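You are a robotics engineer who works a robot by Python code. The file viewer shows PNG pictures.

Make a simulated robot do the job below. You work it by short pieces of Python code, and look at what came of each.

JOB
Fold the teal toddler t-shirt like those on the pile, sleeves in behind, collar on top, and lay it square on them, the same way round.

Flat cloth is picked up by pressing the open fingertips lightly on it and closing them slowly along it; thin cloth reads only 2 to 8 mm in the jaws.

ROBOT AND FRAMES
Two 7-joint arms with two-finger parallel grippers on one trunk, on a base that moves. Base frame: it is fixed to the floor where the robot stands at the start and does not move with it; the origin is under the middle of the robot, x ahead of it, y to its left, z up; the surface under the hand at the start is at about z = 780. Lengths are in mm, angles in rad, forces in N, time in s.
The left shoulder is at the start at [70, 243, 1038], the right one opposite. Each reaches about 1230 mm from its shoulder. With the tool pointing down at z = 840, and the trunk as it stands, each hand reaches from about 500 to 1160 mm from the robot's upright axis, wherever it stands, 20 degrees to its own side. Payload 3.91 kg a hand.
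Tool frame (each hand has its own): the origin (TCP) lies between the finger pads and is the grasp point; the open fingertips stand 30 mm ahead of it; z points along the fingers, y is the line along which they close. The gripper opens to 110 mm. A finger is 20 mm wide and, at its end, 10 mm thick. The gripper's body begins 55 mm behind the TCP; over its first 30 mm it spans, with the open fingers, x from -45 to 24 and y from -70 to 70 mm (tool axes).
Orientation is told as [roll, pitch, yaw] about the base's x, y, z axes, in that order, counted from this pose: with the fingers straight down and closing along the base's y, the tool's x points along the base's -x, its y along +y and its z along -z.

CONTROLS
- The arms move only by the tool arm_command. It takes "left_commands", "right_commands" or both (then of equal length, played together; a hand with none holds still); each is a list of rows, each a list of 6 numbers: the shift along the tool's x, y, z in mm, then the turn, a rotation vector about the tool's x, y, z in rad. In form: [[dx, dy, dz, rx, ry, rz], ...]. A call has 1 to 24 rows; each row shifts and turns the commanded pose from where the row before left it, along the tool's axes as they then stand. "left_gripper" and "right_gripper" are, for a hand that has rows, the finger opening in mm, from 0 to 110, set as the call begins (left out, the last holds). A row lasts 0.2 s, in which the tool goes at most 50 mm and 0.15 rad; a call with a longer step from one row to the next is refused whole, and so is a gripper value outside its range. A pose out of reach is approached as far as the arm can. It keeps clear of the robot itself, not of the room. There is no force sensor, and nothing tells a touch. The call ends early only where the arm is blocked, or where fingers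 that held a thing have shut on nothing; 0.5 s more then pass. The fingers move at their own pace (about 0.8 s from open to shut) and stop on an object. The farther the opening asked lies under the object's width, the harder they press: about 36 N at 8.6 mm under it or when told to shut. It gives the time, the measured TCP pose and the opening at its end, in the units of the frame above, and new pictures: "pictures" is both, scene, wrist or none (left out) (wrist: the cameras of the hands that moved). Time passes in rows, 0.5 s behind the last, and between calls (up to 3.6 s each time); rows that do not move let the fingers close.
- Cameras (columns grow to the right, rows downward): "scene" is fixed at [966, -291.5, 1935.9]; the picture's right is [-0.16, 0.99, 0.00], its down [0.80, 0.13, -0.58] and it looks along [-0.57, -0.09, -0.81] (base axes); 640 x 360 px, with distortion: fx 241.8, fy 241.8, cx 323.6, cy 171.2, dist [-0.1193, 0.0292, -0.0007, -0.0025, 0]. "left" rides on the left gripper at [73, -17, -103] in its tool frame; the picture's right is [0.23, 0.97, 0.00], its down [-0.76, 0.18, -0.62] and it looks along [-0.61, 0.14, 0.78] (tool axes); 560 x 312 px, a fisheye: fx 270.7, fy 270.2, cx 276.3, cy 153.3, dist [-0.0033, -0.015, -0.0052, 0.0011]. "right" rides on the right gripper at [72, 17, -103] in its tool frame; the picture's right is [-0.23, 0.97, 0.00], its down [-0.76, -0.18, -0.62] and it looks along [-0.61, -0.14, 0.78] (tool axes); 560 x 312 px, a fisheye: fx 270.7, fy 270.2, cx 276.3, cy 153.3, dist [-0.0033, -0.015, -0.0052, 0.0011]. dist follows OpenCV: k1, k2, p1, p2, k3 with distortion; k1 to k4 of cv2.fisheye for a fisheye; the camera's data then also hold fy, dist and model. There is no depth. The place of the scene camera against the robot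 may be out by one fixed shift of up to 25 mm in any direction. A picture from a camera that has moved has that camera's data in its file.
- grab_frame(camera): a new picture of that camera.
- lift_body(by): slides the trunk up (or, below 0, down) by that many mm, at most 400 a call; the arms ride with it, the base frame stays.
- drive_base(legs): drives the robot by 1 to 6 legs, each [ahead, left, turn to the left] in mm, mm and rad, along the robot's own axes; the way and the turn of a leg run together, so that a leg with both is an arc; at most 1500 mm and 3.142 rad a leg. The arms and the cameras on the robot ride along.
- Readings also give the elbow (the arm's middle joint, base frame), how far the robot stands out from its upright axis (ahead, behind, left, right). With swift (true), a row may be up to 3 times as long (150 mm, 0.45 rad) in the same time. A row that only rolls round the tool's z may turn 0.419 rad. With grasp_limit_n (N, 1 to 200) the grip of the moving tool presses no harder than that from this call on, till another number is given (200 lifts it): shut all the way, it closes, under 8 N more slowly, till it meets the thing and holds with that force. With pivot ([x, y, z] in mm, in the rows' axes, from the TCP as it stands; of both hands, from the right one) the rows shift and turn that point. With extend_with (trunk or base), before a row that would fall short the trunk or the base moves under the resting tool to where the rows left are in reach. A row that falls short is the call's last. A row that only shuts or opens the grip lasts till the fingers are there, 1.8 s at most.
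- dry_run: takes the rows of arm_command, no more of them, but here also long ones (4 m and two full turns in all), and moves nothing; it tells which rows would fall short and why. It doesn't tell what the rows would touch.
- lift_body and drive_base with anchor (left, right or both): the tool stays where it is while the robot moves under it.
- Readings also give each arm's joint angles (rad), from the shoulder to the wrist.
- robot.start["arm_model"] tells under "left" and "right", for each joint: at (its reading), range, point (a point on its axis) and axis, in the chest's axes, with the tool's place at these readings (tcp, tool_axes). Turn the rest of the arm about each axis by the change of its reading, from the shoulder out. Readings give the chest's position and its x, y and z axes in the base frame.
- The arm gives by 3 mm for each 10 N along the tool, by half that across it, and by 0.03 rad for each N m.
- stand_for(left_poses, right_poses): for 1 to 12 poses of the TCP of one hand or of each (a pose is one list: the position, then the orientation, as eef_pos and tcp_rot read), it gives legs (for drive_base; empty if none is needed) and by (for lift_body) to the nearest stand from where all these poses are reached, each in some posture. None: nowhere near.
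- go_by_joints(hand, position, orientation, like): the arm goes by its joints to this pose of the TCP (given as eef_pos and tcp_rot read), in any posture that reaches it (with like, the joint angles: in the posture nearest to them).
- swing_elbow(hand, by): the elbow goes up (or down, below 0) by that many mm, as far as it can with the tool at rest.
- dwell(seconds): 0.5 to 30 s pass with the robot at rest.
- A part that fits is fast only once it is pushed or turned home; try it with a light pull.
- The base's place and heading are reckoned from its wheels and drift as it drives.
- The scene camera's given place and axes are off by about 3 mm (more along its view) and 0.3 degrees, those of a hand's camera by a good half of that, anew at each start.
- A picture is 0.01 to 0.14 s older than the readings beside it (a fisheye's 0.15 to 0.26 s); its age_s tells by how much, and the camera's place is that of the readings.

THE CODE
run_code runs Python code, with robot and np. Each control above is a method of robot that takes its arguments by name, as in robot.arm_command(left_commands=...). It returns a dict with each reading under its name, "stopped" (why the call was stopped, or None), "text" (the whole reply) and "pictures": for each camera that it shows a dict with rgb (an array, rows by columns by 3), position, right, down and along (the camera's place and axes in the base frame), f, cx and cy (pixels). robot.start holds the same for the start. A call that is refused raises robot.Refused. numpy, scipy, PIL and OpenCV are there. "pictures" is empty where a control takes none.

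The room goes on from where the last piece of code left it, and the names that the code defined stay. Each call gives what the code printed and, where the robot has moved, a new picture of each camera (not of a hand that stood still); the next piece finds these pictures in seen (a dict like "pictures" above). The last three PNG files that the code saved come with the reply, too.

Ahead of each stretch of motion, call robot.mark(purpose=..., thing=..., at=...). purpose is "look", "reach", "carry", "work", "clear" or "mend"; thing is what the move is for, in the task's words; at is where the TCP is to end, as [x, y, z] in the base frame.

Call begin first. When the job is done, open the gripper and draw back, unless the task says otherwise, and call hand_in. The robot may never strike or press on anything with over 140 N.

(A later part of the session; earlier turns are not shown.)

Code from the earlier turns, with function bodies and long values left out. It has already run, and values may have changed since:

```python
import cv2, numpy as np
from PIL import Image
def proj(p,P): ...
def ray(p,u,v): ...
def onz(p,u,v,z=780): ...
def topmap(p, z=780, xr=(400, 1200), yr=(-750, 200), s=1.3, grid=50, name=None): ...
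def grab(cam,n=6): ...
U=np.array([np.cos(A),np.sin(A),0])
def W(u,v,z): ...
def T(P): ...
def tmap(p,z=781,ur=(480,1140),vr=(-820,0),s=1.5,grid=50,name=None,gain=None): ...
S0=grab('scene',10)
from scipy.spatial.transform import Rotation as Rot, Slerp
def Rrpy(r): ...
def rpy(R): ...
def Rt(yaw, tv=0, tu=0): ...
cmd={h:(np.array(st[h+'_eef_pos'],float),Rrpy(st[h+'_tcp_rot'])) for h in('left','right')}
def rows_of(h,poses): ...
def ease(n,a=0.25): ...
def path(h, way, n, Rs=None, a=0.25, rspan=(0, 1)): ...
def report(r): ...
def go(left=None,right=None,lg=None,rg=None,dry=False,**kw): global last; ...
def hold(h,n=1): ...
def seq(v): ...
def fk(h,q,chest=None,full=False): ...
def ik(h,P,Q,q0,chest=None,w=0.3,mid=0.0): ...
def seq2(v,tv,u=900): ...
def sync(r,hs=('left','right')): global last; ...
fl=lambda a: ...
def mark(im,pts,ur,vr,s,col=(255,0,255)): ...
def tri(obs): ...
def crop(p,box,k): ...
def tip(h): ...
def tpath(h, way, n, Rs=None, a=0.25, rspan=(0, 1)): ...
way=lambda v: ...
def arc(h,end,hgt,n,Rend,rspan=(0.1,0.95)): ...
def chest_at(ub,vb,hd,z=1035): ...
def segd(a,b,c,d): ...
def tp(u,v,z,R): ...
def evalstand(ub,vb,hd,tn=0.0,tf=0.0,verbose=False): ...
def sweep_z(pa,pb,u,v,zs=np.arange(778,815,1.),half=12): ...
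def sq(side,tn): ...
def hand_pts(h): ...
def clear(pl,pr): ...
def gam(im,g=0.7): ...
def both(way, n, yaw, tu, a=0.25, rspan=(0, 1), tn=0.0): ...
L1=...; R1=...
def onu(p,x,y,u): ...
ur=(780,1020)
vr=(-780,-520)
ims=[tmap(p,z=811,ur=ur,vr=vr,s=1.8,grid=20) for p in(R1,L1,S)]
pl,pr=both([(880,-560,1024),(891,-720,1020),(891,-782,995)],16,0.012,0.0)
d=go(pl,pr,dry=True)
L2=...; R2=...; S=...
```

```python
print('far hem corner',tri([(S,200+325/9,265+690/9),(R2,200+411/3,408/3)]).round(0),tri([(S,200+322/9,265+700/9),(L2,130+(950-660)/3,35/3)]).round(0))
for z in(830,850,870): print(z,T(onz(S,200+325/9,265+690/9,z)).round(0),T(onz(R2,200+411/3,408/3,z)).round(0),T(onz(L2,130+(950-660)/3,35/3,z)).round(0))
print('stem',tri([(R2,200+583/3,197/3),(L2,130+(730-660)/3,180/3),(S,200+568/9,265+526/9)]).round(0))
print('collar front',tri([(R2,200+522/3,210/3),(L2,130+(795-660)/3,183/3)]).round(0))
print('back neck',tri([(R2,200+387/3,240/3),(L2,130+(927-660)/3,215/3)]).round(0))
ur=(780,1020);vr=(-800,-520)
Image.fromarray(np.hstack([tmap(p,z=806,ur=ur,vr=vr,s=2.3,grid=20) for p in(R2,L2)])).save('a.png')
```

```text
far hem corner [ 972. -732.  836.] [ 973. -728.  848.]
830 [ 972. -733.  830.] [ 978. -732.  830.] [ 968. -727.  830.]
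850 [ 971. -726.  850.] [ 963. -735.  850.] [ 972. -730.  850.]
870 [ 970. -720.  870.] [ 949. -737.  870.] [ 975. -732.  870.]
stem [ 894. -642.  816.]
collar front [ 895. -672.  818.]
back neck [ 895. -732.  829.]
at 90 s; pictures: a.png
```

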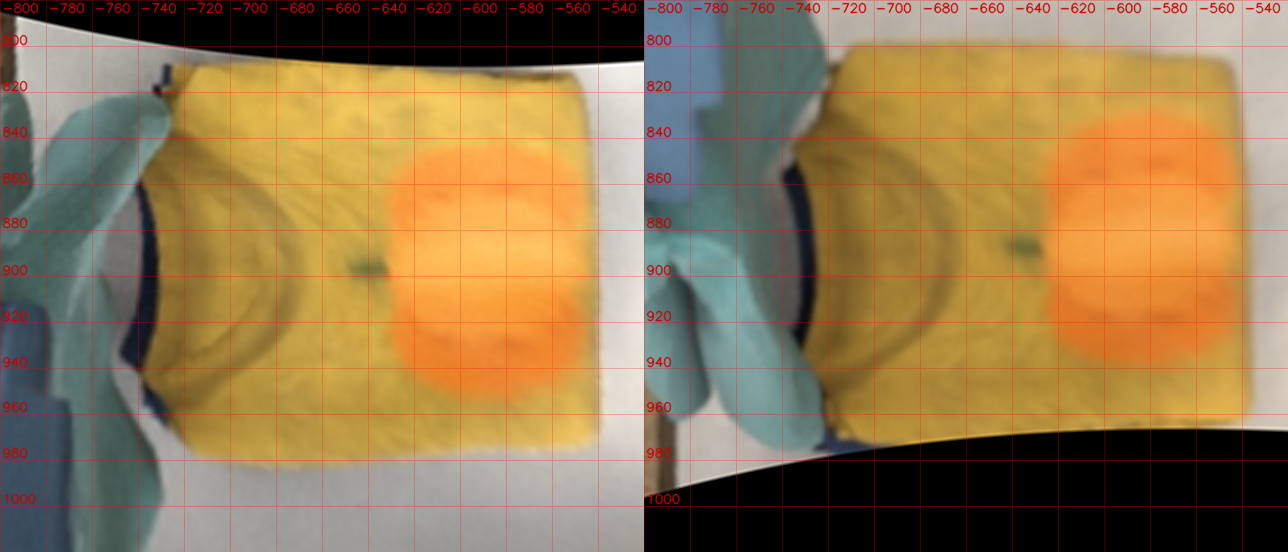

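```python
pl,pr=both([(892,-777,960),(892,-760,953),(892,-730,954),(892.5,-688,944),(892.5,-638,908),(892.5,-588,862),(892.5,-561,834)],22,0.012,-0.5,a=0.18,rspan=(0.35,1))
d=go(pl,pr,dry=True); print(min(clear(pl,pr)))
if 'every row' in d['text']:
    robot.mark(purpose='carry',thing='folded teal t-shirt: lay it on the pile',at=fl(pr[-1][0]))
    r=go(pl,pr)
    S=grab('scene',10);L2=grab('left',6);R2=grab('right',6)
    ur=(780,1020);vr=(-780,-520)
    Image.fromarray(np.hstack([tmap(p,z=824,ur=ur,vr=vr,s=1.8,grid=20) for p in(R2,L2,S)])).save('a.png')
```

```text
left max step 16.7 0.04
right max step 16.7 0.04
every row is in reach
21
stopped None t 94.3
left uvz [ 951.2 -549.   860.7] err [ 0.1 -3.1  0.4] rot err [ 0.003 -0.    -0.001] gap 4.8 q [1.765, 0.405, -1.847, 1.545, -1.241, 0.897, 1.262] elbow [ 781.   11. 1126.]
right uvz [ 833.  -549.2  860.6] err [-0.9 -1.9  0.3] rot err [ 0.004 -0.     0.   ] gap 6.6 q [1.883, 0.501, -1.96, 1.862, 1.527, -1.709, 1.07] elbow [ 555. -857. 1175.]
at 94 s; pictures: scene, right, left, a.png
```

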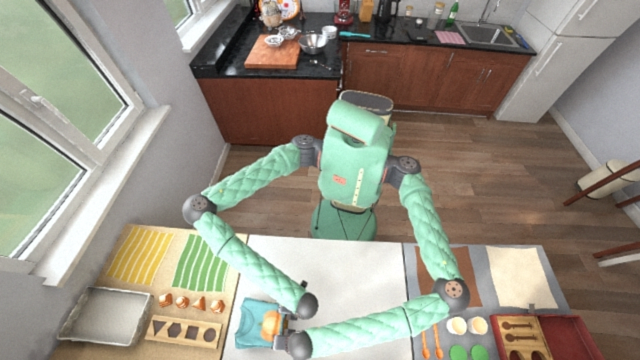

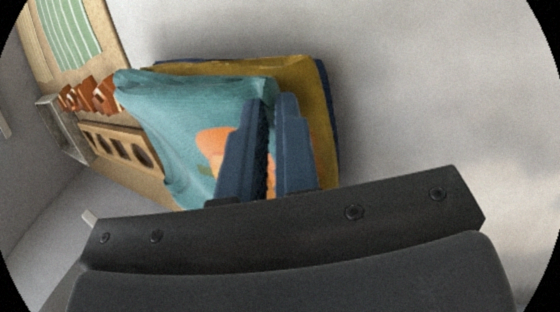

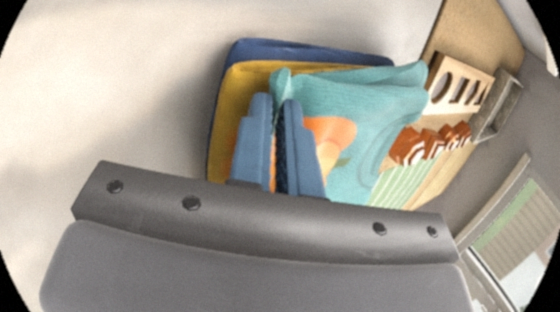

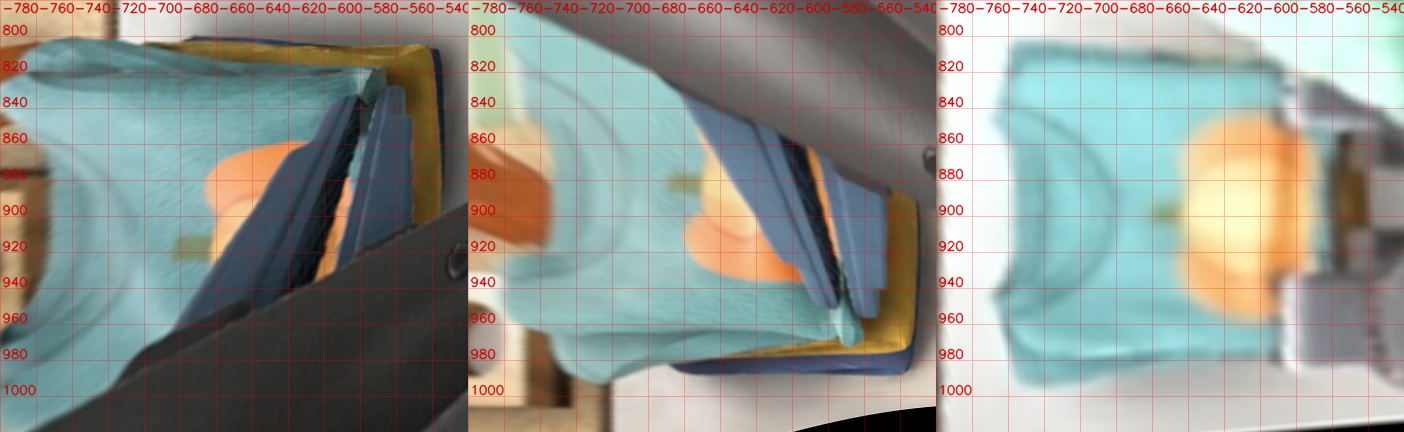

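```python
Image.fromarray(np.vstack([gam(crop(R2,(100,45,340,215),5))[:520],gam(crop(L2,(215,25,455,195),5),0.9)[:650]])).save('b.png')
Image.fromarray(crop(S,(222,285,312,360),11)).save('a.png')
for u,v in[(897,-660),(897,-690),(870,-700),(925,-700),(860,-640),(940,-640),(897,-725),(897,-742)]: print(u,v,sweep_z(R2,L2,u,v,np.arange(805,865,1.),14),sweep_z(S,L2,u,v,np.arange(805,865,1.),14),sweep_z(S,R2,u,v,np.arange(805,865,1.),14))
```

```text
897 -660 (np.float64(844.0), 0.33) (np.float64(806.0), 0.44) (np.float64(838.0), 0.61)
897 -690 (np.float64(806.0), 0.29) (np.float64(809.0), 0.49) (np.float64(813.0), 0.42)
870 -700 (np.float64(831.0), 0.45) (np.float64(856.0), 0.49) (np.float64(854.0), 0.47)
925 -700 (np.float64(810.0), 0.33) (np.float64(834.0), 0.4) (np.float64(838.0), 0.38)
860 -640 (np.float64(842.0), 0.26) (np.float64(842.0), 0.31) (np.float64(841.0), 0.69)
940 -640 (np.float64(831.0), 0.19) (np.float64(853.0), 0.31) (np.float64(816.0), 0.11)
897 -725 (np.float64(821.0), 0.42) (np.float64(847.0), 0.36) (np.float64(839.0), 0.61)
897 -742 (np.float64(854.0), 0.4) (np.float64(817.0), 0.38) (np.float64(839.0), 0.79)
at 94 s; pictures: b.png, a.png
```

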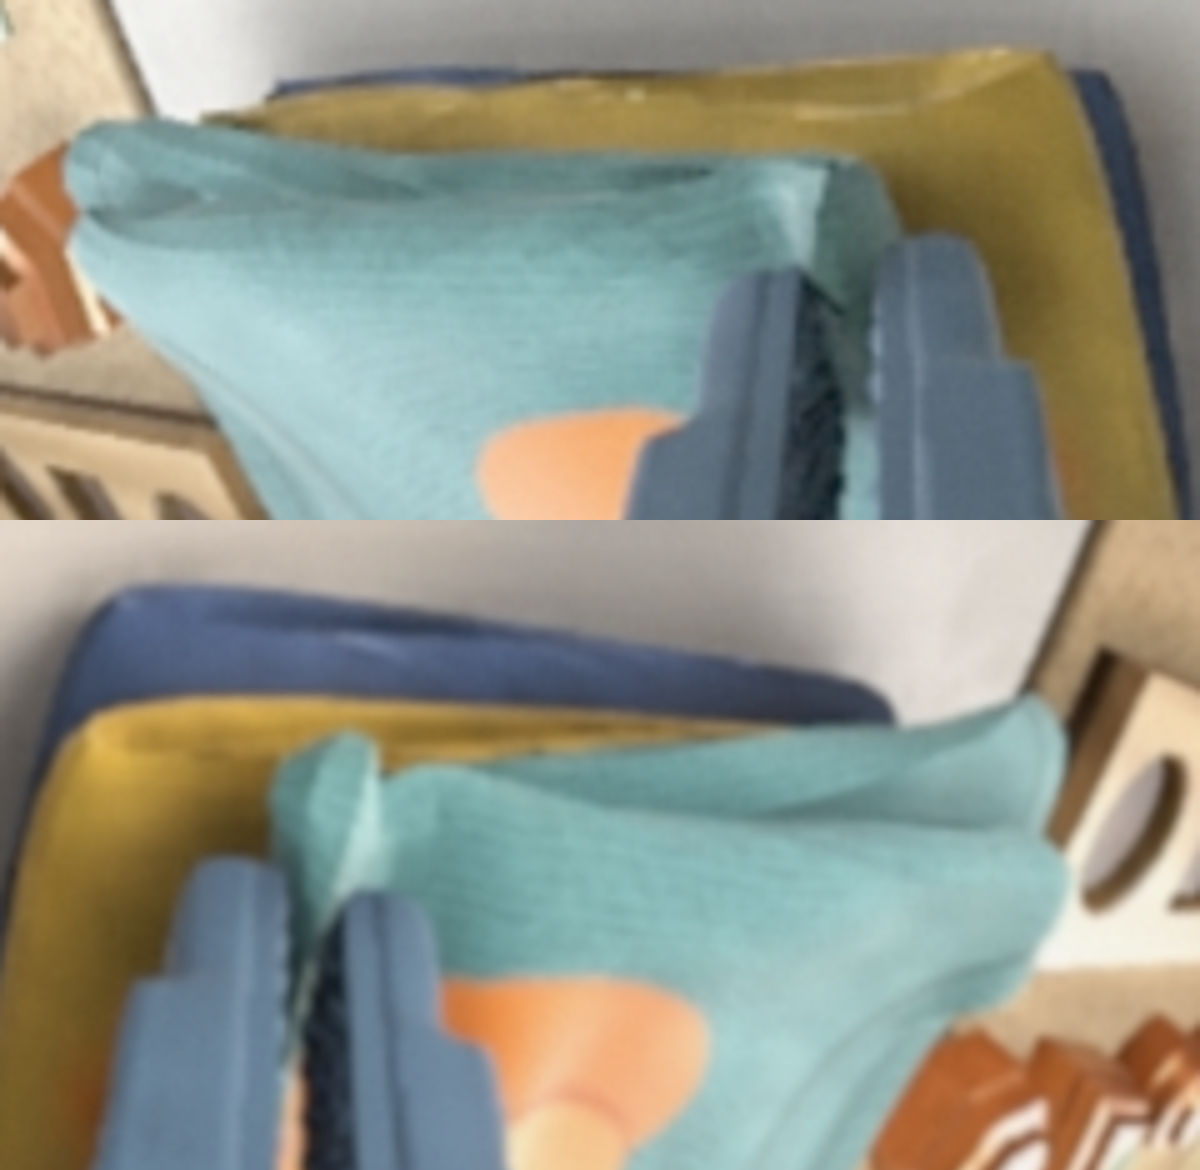

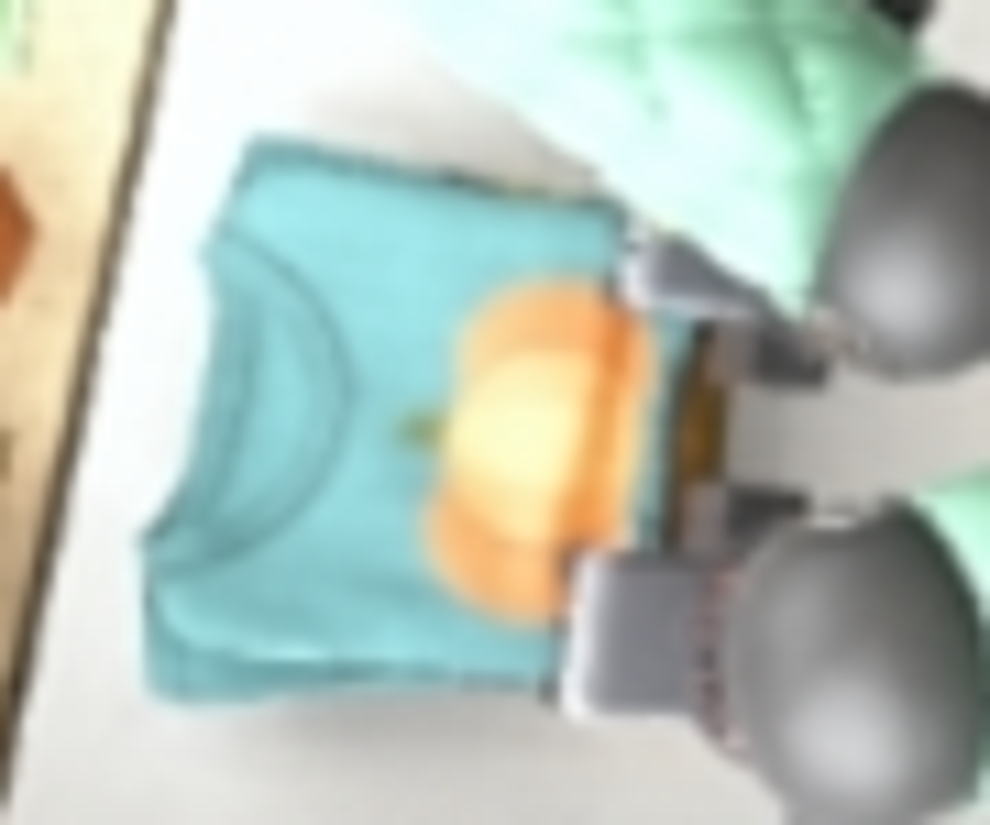

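```python
pl,pr=both([(892,-554,833)],2,0.012,-0.5)
r=go(pl,pr)
robot.mark(purpose='clear',thing='folded teal t-shirt: let go on the pile',at=fl(W(833,-470,930)))
pl,pr=both([(892,-532,842),(892,-505,868),(892,-480,905)],8,0.012,-0.3,rspan=(0.3,1))
r=go(hold('left')+pl,hold('right')+pr,lg=26,rg=26)
S=grab('scene',10);L3=grab('left',6);R3=grab('right',6)
ur=(780,1020);vr=(-780,-520)
Image.fromarray(np.hstack([tmap(p,z=835,ur=ur,vr=vr,s=1.8,grid=20) for p in(R3,L3,S)])).save('a.png')
Image.fromarray(crop(S,(222,285,312,360),11)).save('b.png')
```

```text
stopped None t 95.2
left uvz [ 950.6 -541.8  859.5] err [-0.  -2.9  0.2] rot err [ 0.003 -0.    -0.001] gap 4.8 q [1.763, 0.417, -1.848, 1.555, -1.244, 0.895, 1.26] elbow [ 779.   17. 1125.]
right uvz [ 833.4 -541.5  860.2] err [-0.  -1.2  0.9] rot err [ 0.004 -0.     0.   ] gap 6.6 q [1.88, 0.49, -1.955, 1.859, 1.531, -1.71, 1.077] elbow [ 560. -851. 1174.]
stopped None t 98.7
left uvz [ 950.4 -472.   933.8] err [-0.2 -1.6  0.1] rot err [ 0.002 -0.003  0.002] gap 25.8 q [1.908, 0.469, -1.881, 1.595, -1.19, 1.126, 1.26] elbow [ 758.   49. 1191.]
right uvz [ 832.  -473.2  933.8] err [-1.4 -1.3  0.1] rot err [-0.     0.001  0.004] gap 25.5 q [1.904, 0.466, -1.812, 1.838, 1.693, -1.679, 1.087] elbow [ 563. -838. 1192.]
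at 99 s; pictures: scene, right, left, a.png, b.png
```

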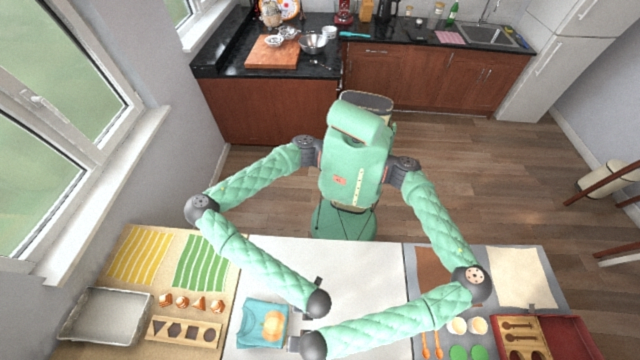

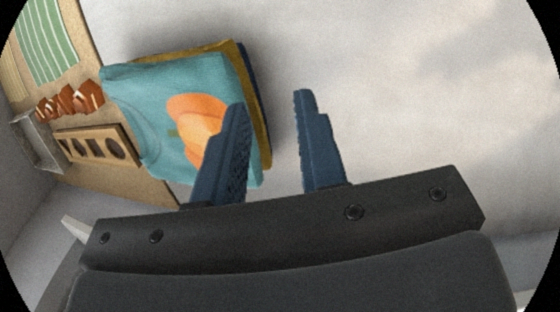

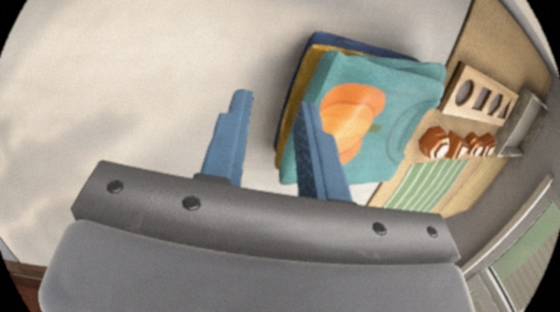

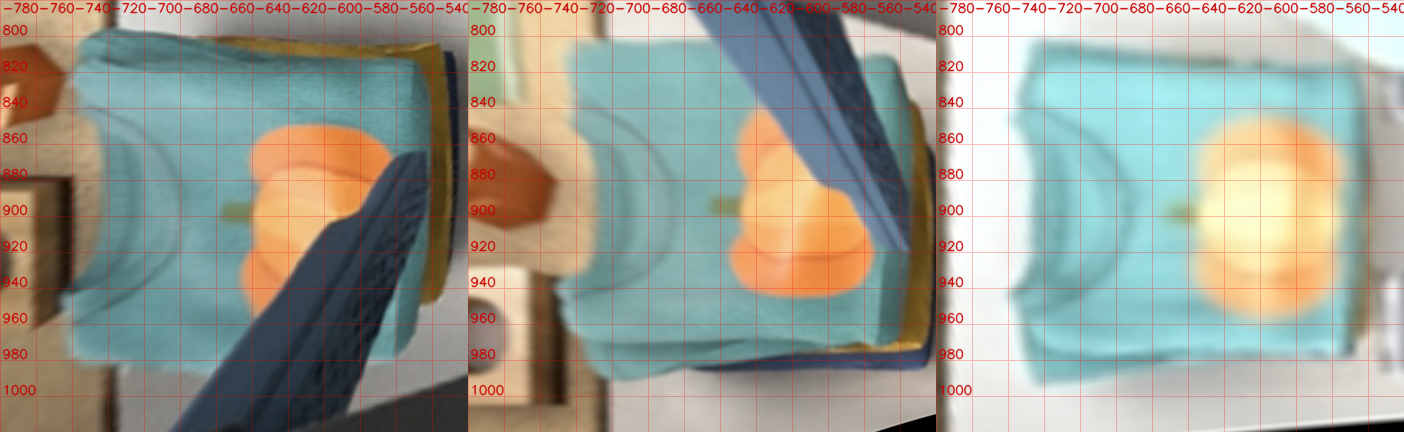

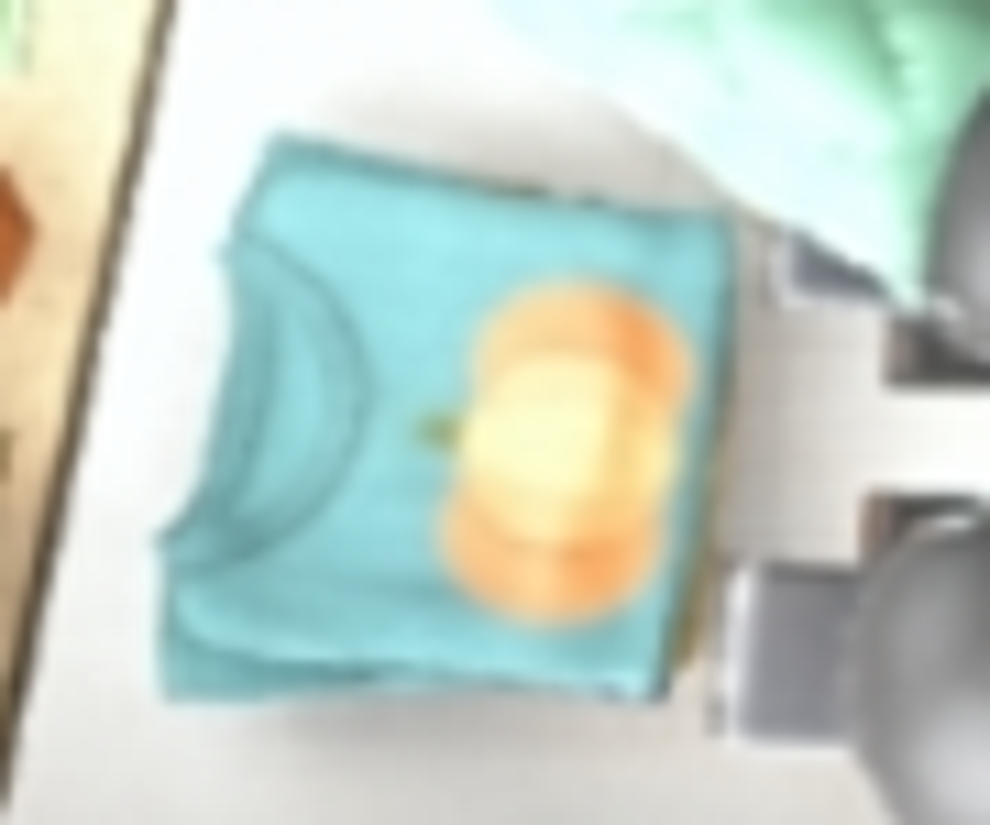

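```python
Image.fromarray(np.hstack([gam(crop(R3,(90,30,280,200),4)),gam(crop(L3,(270,25,460,195),4),0.9)])).save('b.png')
ur=(780,1020);vr=(-780,-520)
S0c=dict(S0); S0c['position']=S['position']
a=tmap(S0c,z=812,ur=ur,vr=vr,s=2.5,grid=20); b=tmap(S,z=833,ur=ur,vr=vr,s=2.5,grid=20)
y=tmap(S0c,z=812,ur=ur,vr=vr,s=2.5,grid=0).astype(int); my=((y[...,0]-y[...,2])>45).astype(np.uint8)
t=tmap(S,z=833,ur=ur,vr=vr,s=2.5,grid=0).astype(int); mt=((t[...,2]-t[...,0])>28).astype(np.uint8)
def big(m):
    c=max(cv2.findContours(m,cv2.RETR_EXTERNAL,cv2.CHAIN_APPROX_NONE)[0],key=cv2.contourArea); return c
cy_,ct=big(my),big(mt)
for n,c in(('yellow',cy_),('teal',ct)):
    M=cv2.moments(c); x,y_,w,h=cv2.boundingRect(c)
    print(n,'centre u,v',round(ur[0]+M['m01']/M['m00']/2.5,1),round(vr[0]+M['m10']/M['m00']/2.5,1),'box',h/2.5,w/2.5,'area',round(M['m00']/6.25),cv2.minAreaRect(c)[2])
cv2.drawContours(b,[cy_],-1,(255,120,0),1)
Image.fromarray(np.hstack([a,b])).save('a.png')
```

```text
yellow centre u,v 892.6 -638.2 box 177.2 203.2 area 31912 87.87889862060547
teal centre u,v 895.3 -665.2 box 190.0 195.2 area 21445 90.0
at 99 s; pictures: b.png, a.png
```

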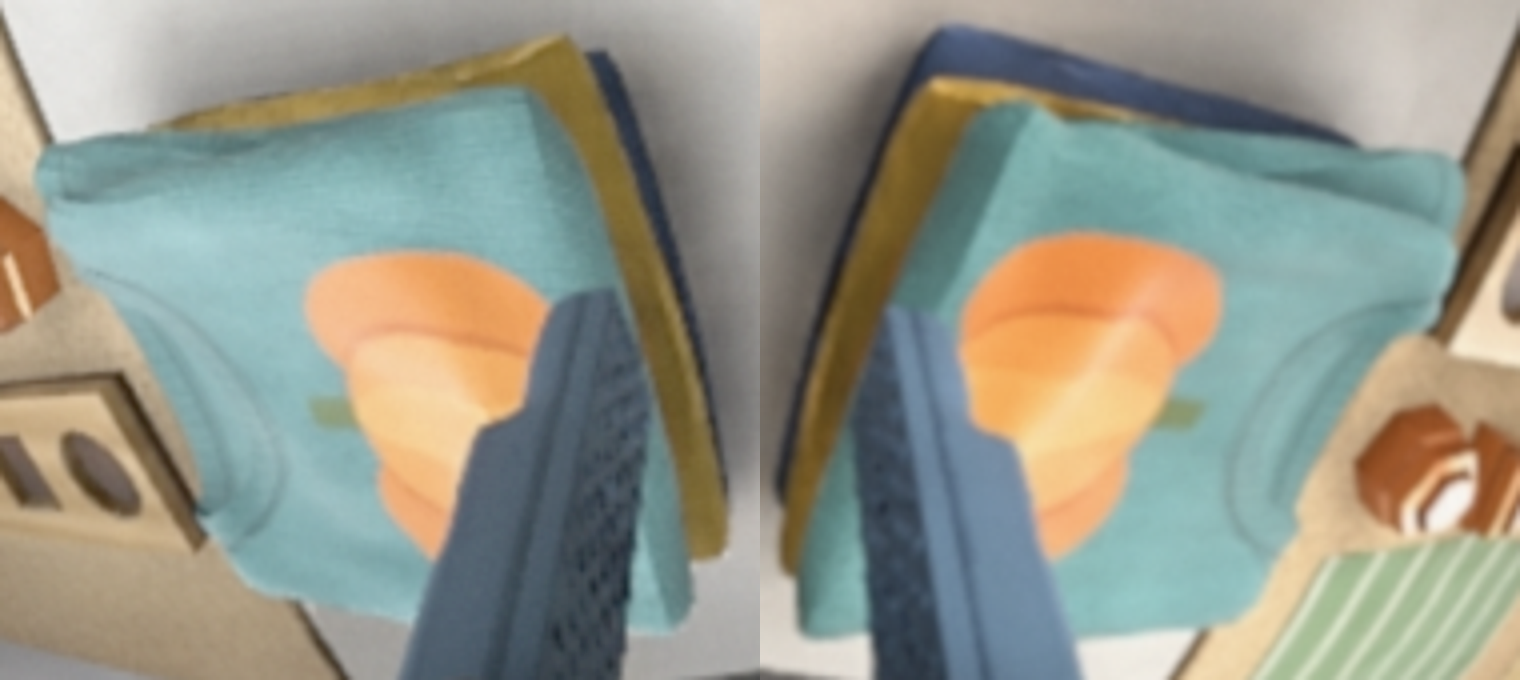

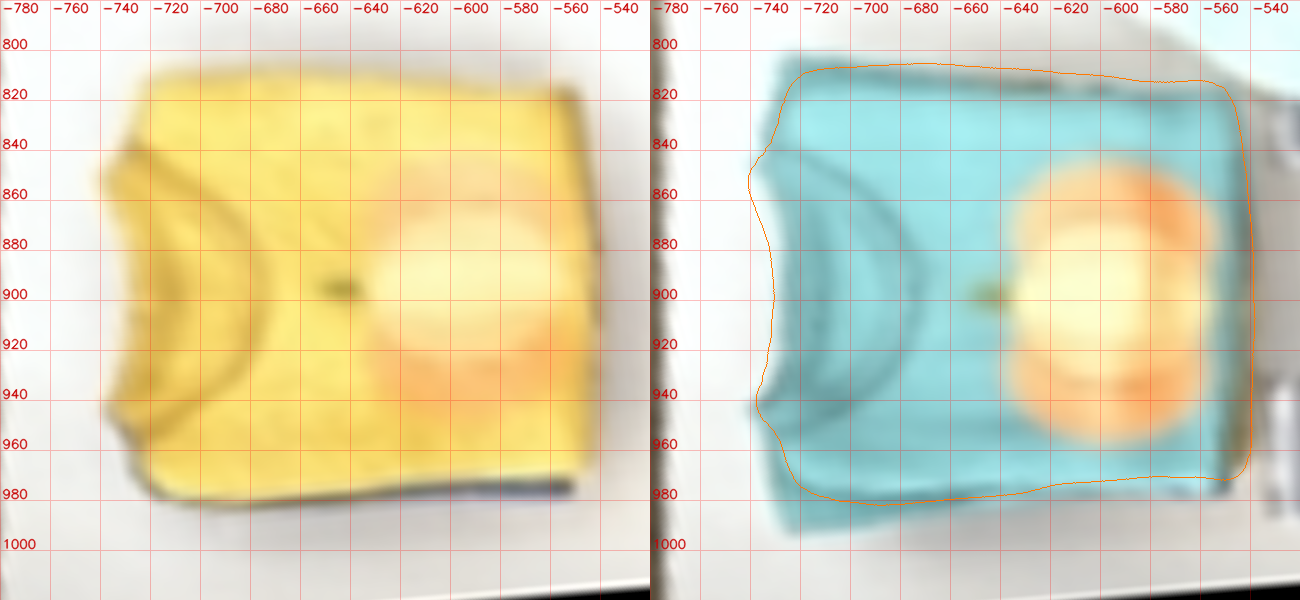

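```python
r_=lambda x,y:(R3,90+x/4-0.5,30+y/4-0.5); l_=lambda x,y:(L3,270+(x-760)/4-0.5,25+y/4-0.5); s_=lambda x,y:(S,222+x/11-0.5,285+y/11-0.5)
for n,o in dict(stem=[r_(330,412),l_(1183,413),s_(437,430)],collar=[r_(277,440),l_(1232,445),s_(372,400)],
   farneck=[r_(200,515),l_(1425,335),s_(160,543)],nearneck=[r_(80,275),l_(1297,522),s_(218,255)],
   nearshoulder=[r_(50,210),l_(1245,612),s_(258,190)],farshoulder=[r_(255,592),l_(1452,245),s_(195,625)],
   foldnear=[r_(525,90),l_(805,630),s_(722,218)],foldfar=[r_(675,630),l_(1030,105),s_(650,695)]).items():
    print(n,tri(o).round(0),tri(o[:2]).round(0))
```

```text
stem [ 896. -643.  836.] [ 894. -642.  837.]
collar [ 893. -661.  846.] [ 894. -652.  851.]
farneck [ 938. -735.  837.] [ 934. -727.  841.]
nearneck [ 844. -740.  826.] [ 842. -741.  826.]
nearshoulder [ 816. -723.  839.] [ 813. -719.  841.]
farshoulder [ 967. -717.  843.] [ 966. -715.  843.]
foldnear [ 815. -548.  835.] [ 814. -546.  836.]
foldfar [ 974. -554.  838.] [ 972. -554.  839.]
at 99 s; pictures: none, as the robot has not moved
```

```python
robot.mark(purpose='clear',thing='folded teal t-shirt on the pile',at=fl(W(690,-440,1010)))
pl=path('left',[W(935,-380,975),W(860,-230,1010)],11,Rt(np.pi,0,0))
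pr=path('right',[W(770,-455,980),W(690,-440,1010)],11,Rt(0,0,0))
d=go(pl,pr,dry=True); print(clear(pl,pr))
if 'every row' in d['text']:
    r=go(pl,pr,lg=110,rg=110)
    S=grab('scene',10)
    Image.fromarray(np.hstack([tmap(S0c,z=781,ur=(500,1060),vr=(-1100,-480),s=1.1,grid=0),tmap(S,z=781,ur=(500,1060),vr=(-1100,-480),s=1.1,grid=0)])).save('a.png')
```

```text
left max step 30.3 0.033
right max step 18.6 0.033
every row is in reach
[24, 31, 42, 51, 58, 64, 69, 74, 85, 94, 99]
stopped None t 101.4
left uvz [ 859.6 -230.7 1011.1] err [-0.4 -0.7  1.1] rot err [-0.    -0.     0.001] gap 110.1 q [2.161, 0.815, -1.979, 1.948, -1.197, 1.466, 1.25] elbow [ 658.  233. 1245.]
right uvz [ 689.9 -441.  1010. ] err [-0.1 -1.   0. ] rot err [0.002 0.002 0.003] gap 110.1 q [1.939, 0.635, -1.62, 2.135, 1.906, -1.555, 1.271] elbow [ 499. -906. 1200.]
at 101 s; pictures: scene, right, left, a.png
```

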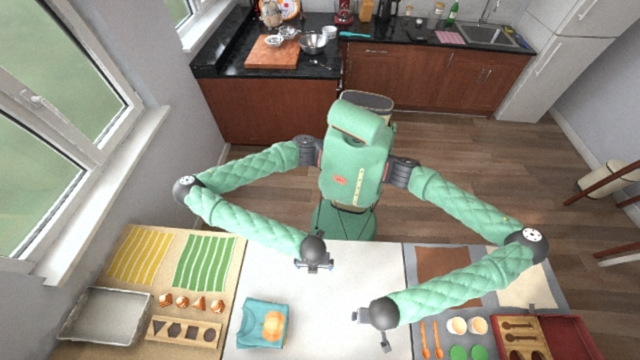

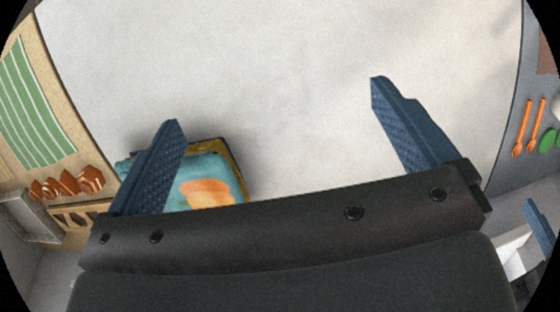

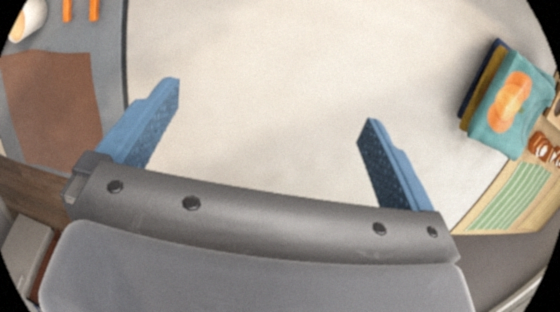

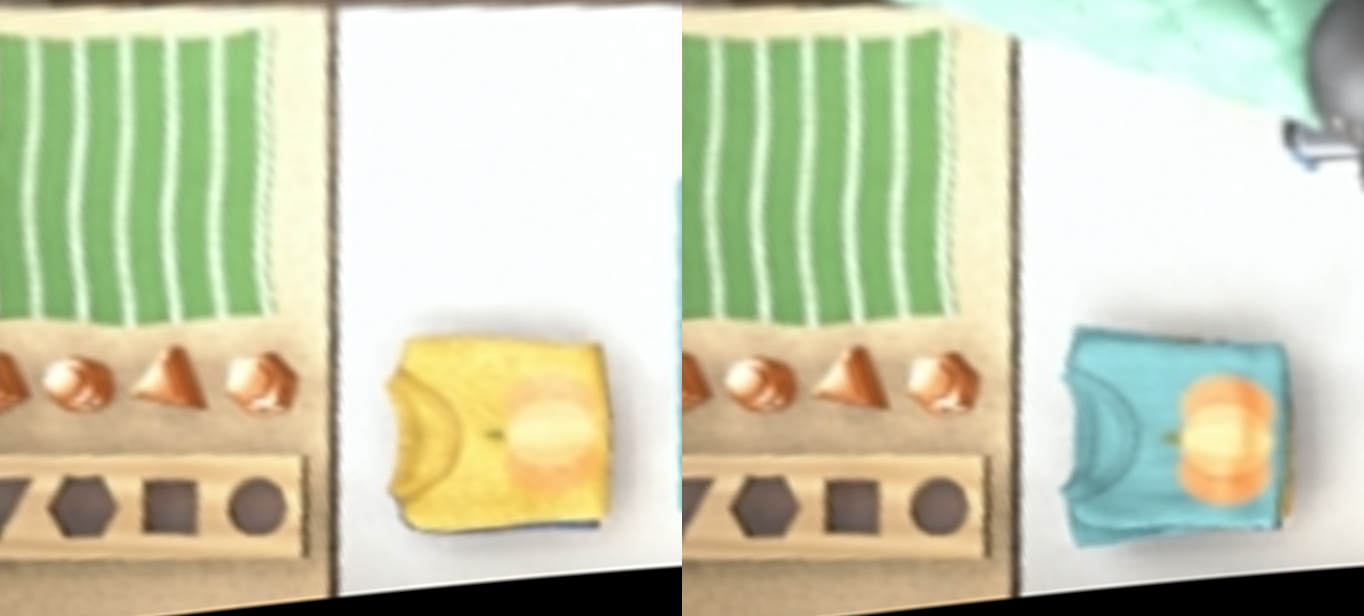

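Request:
hand_in()

```text
Handed in.
```

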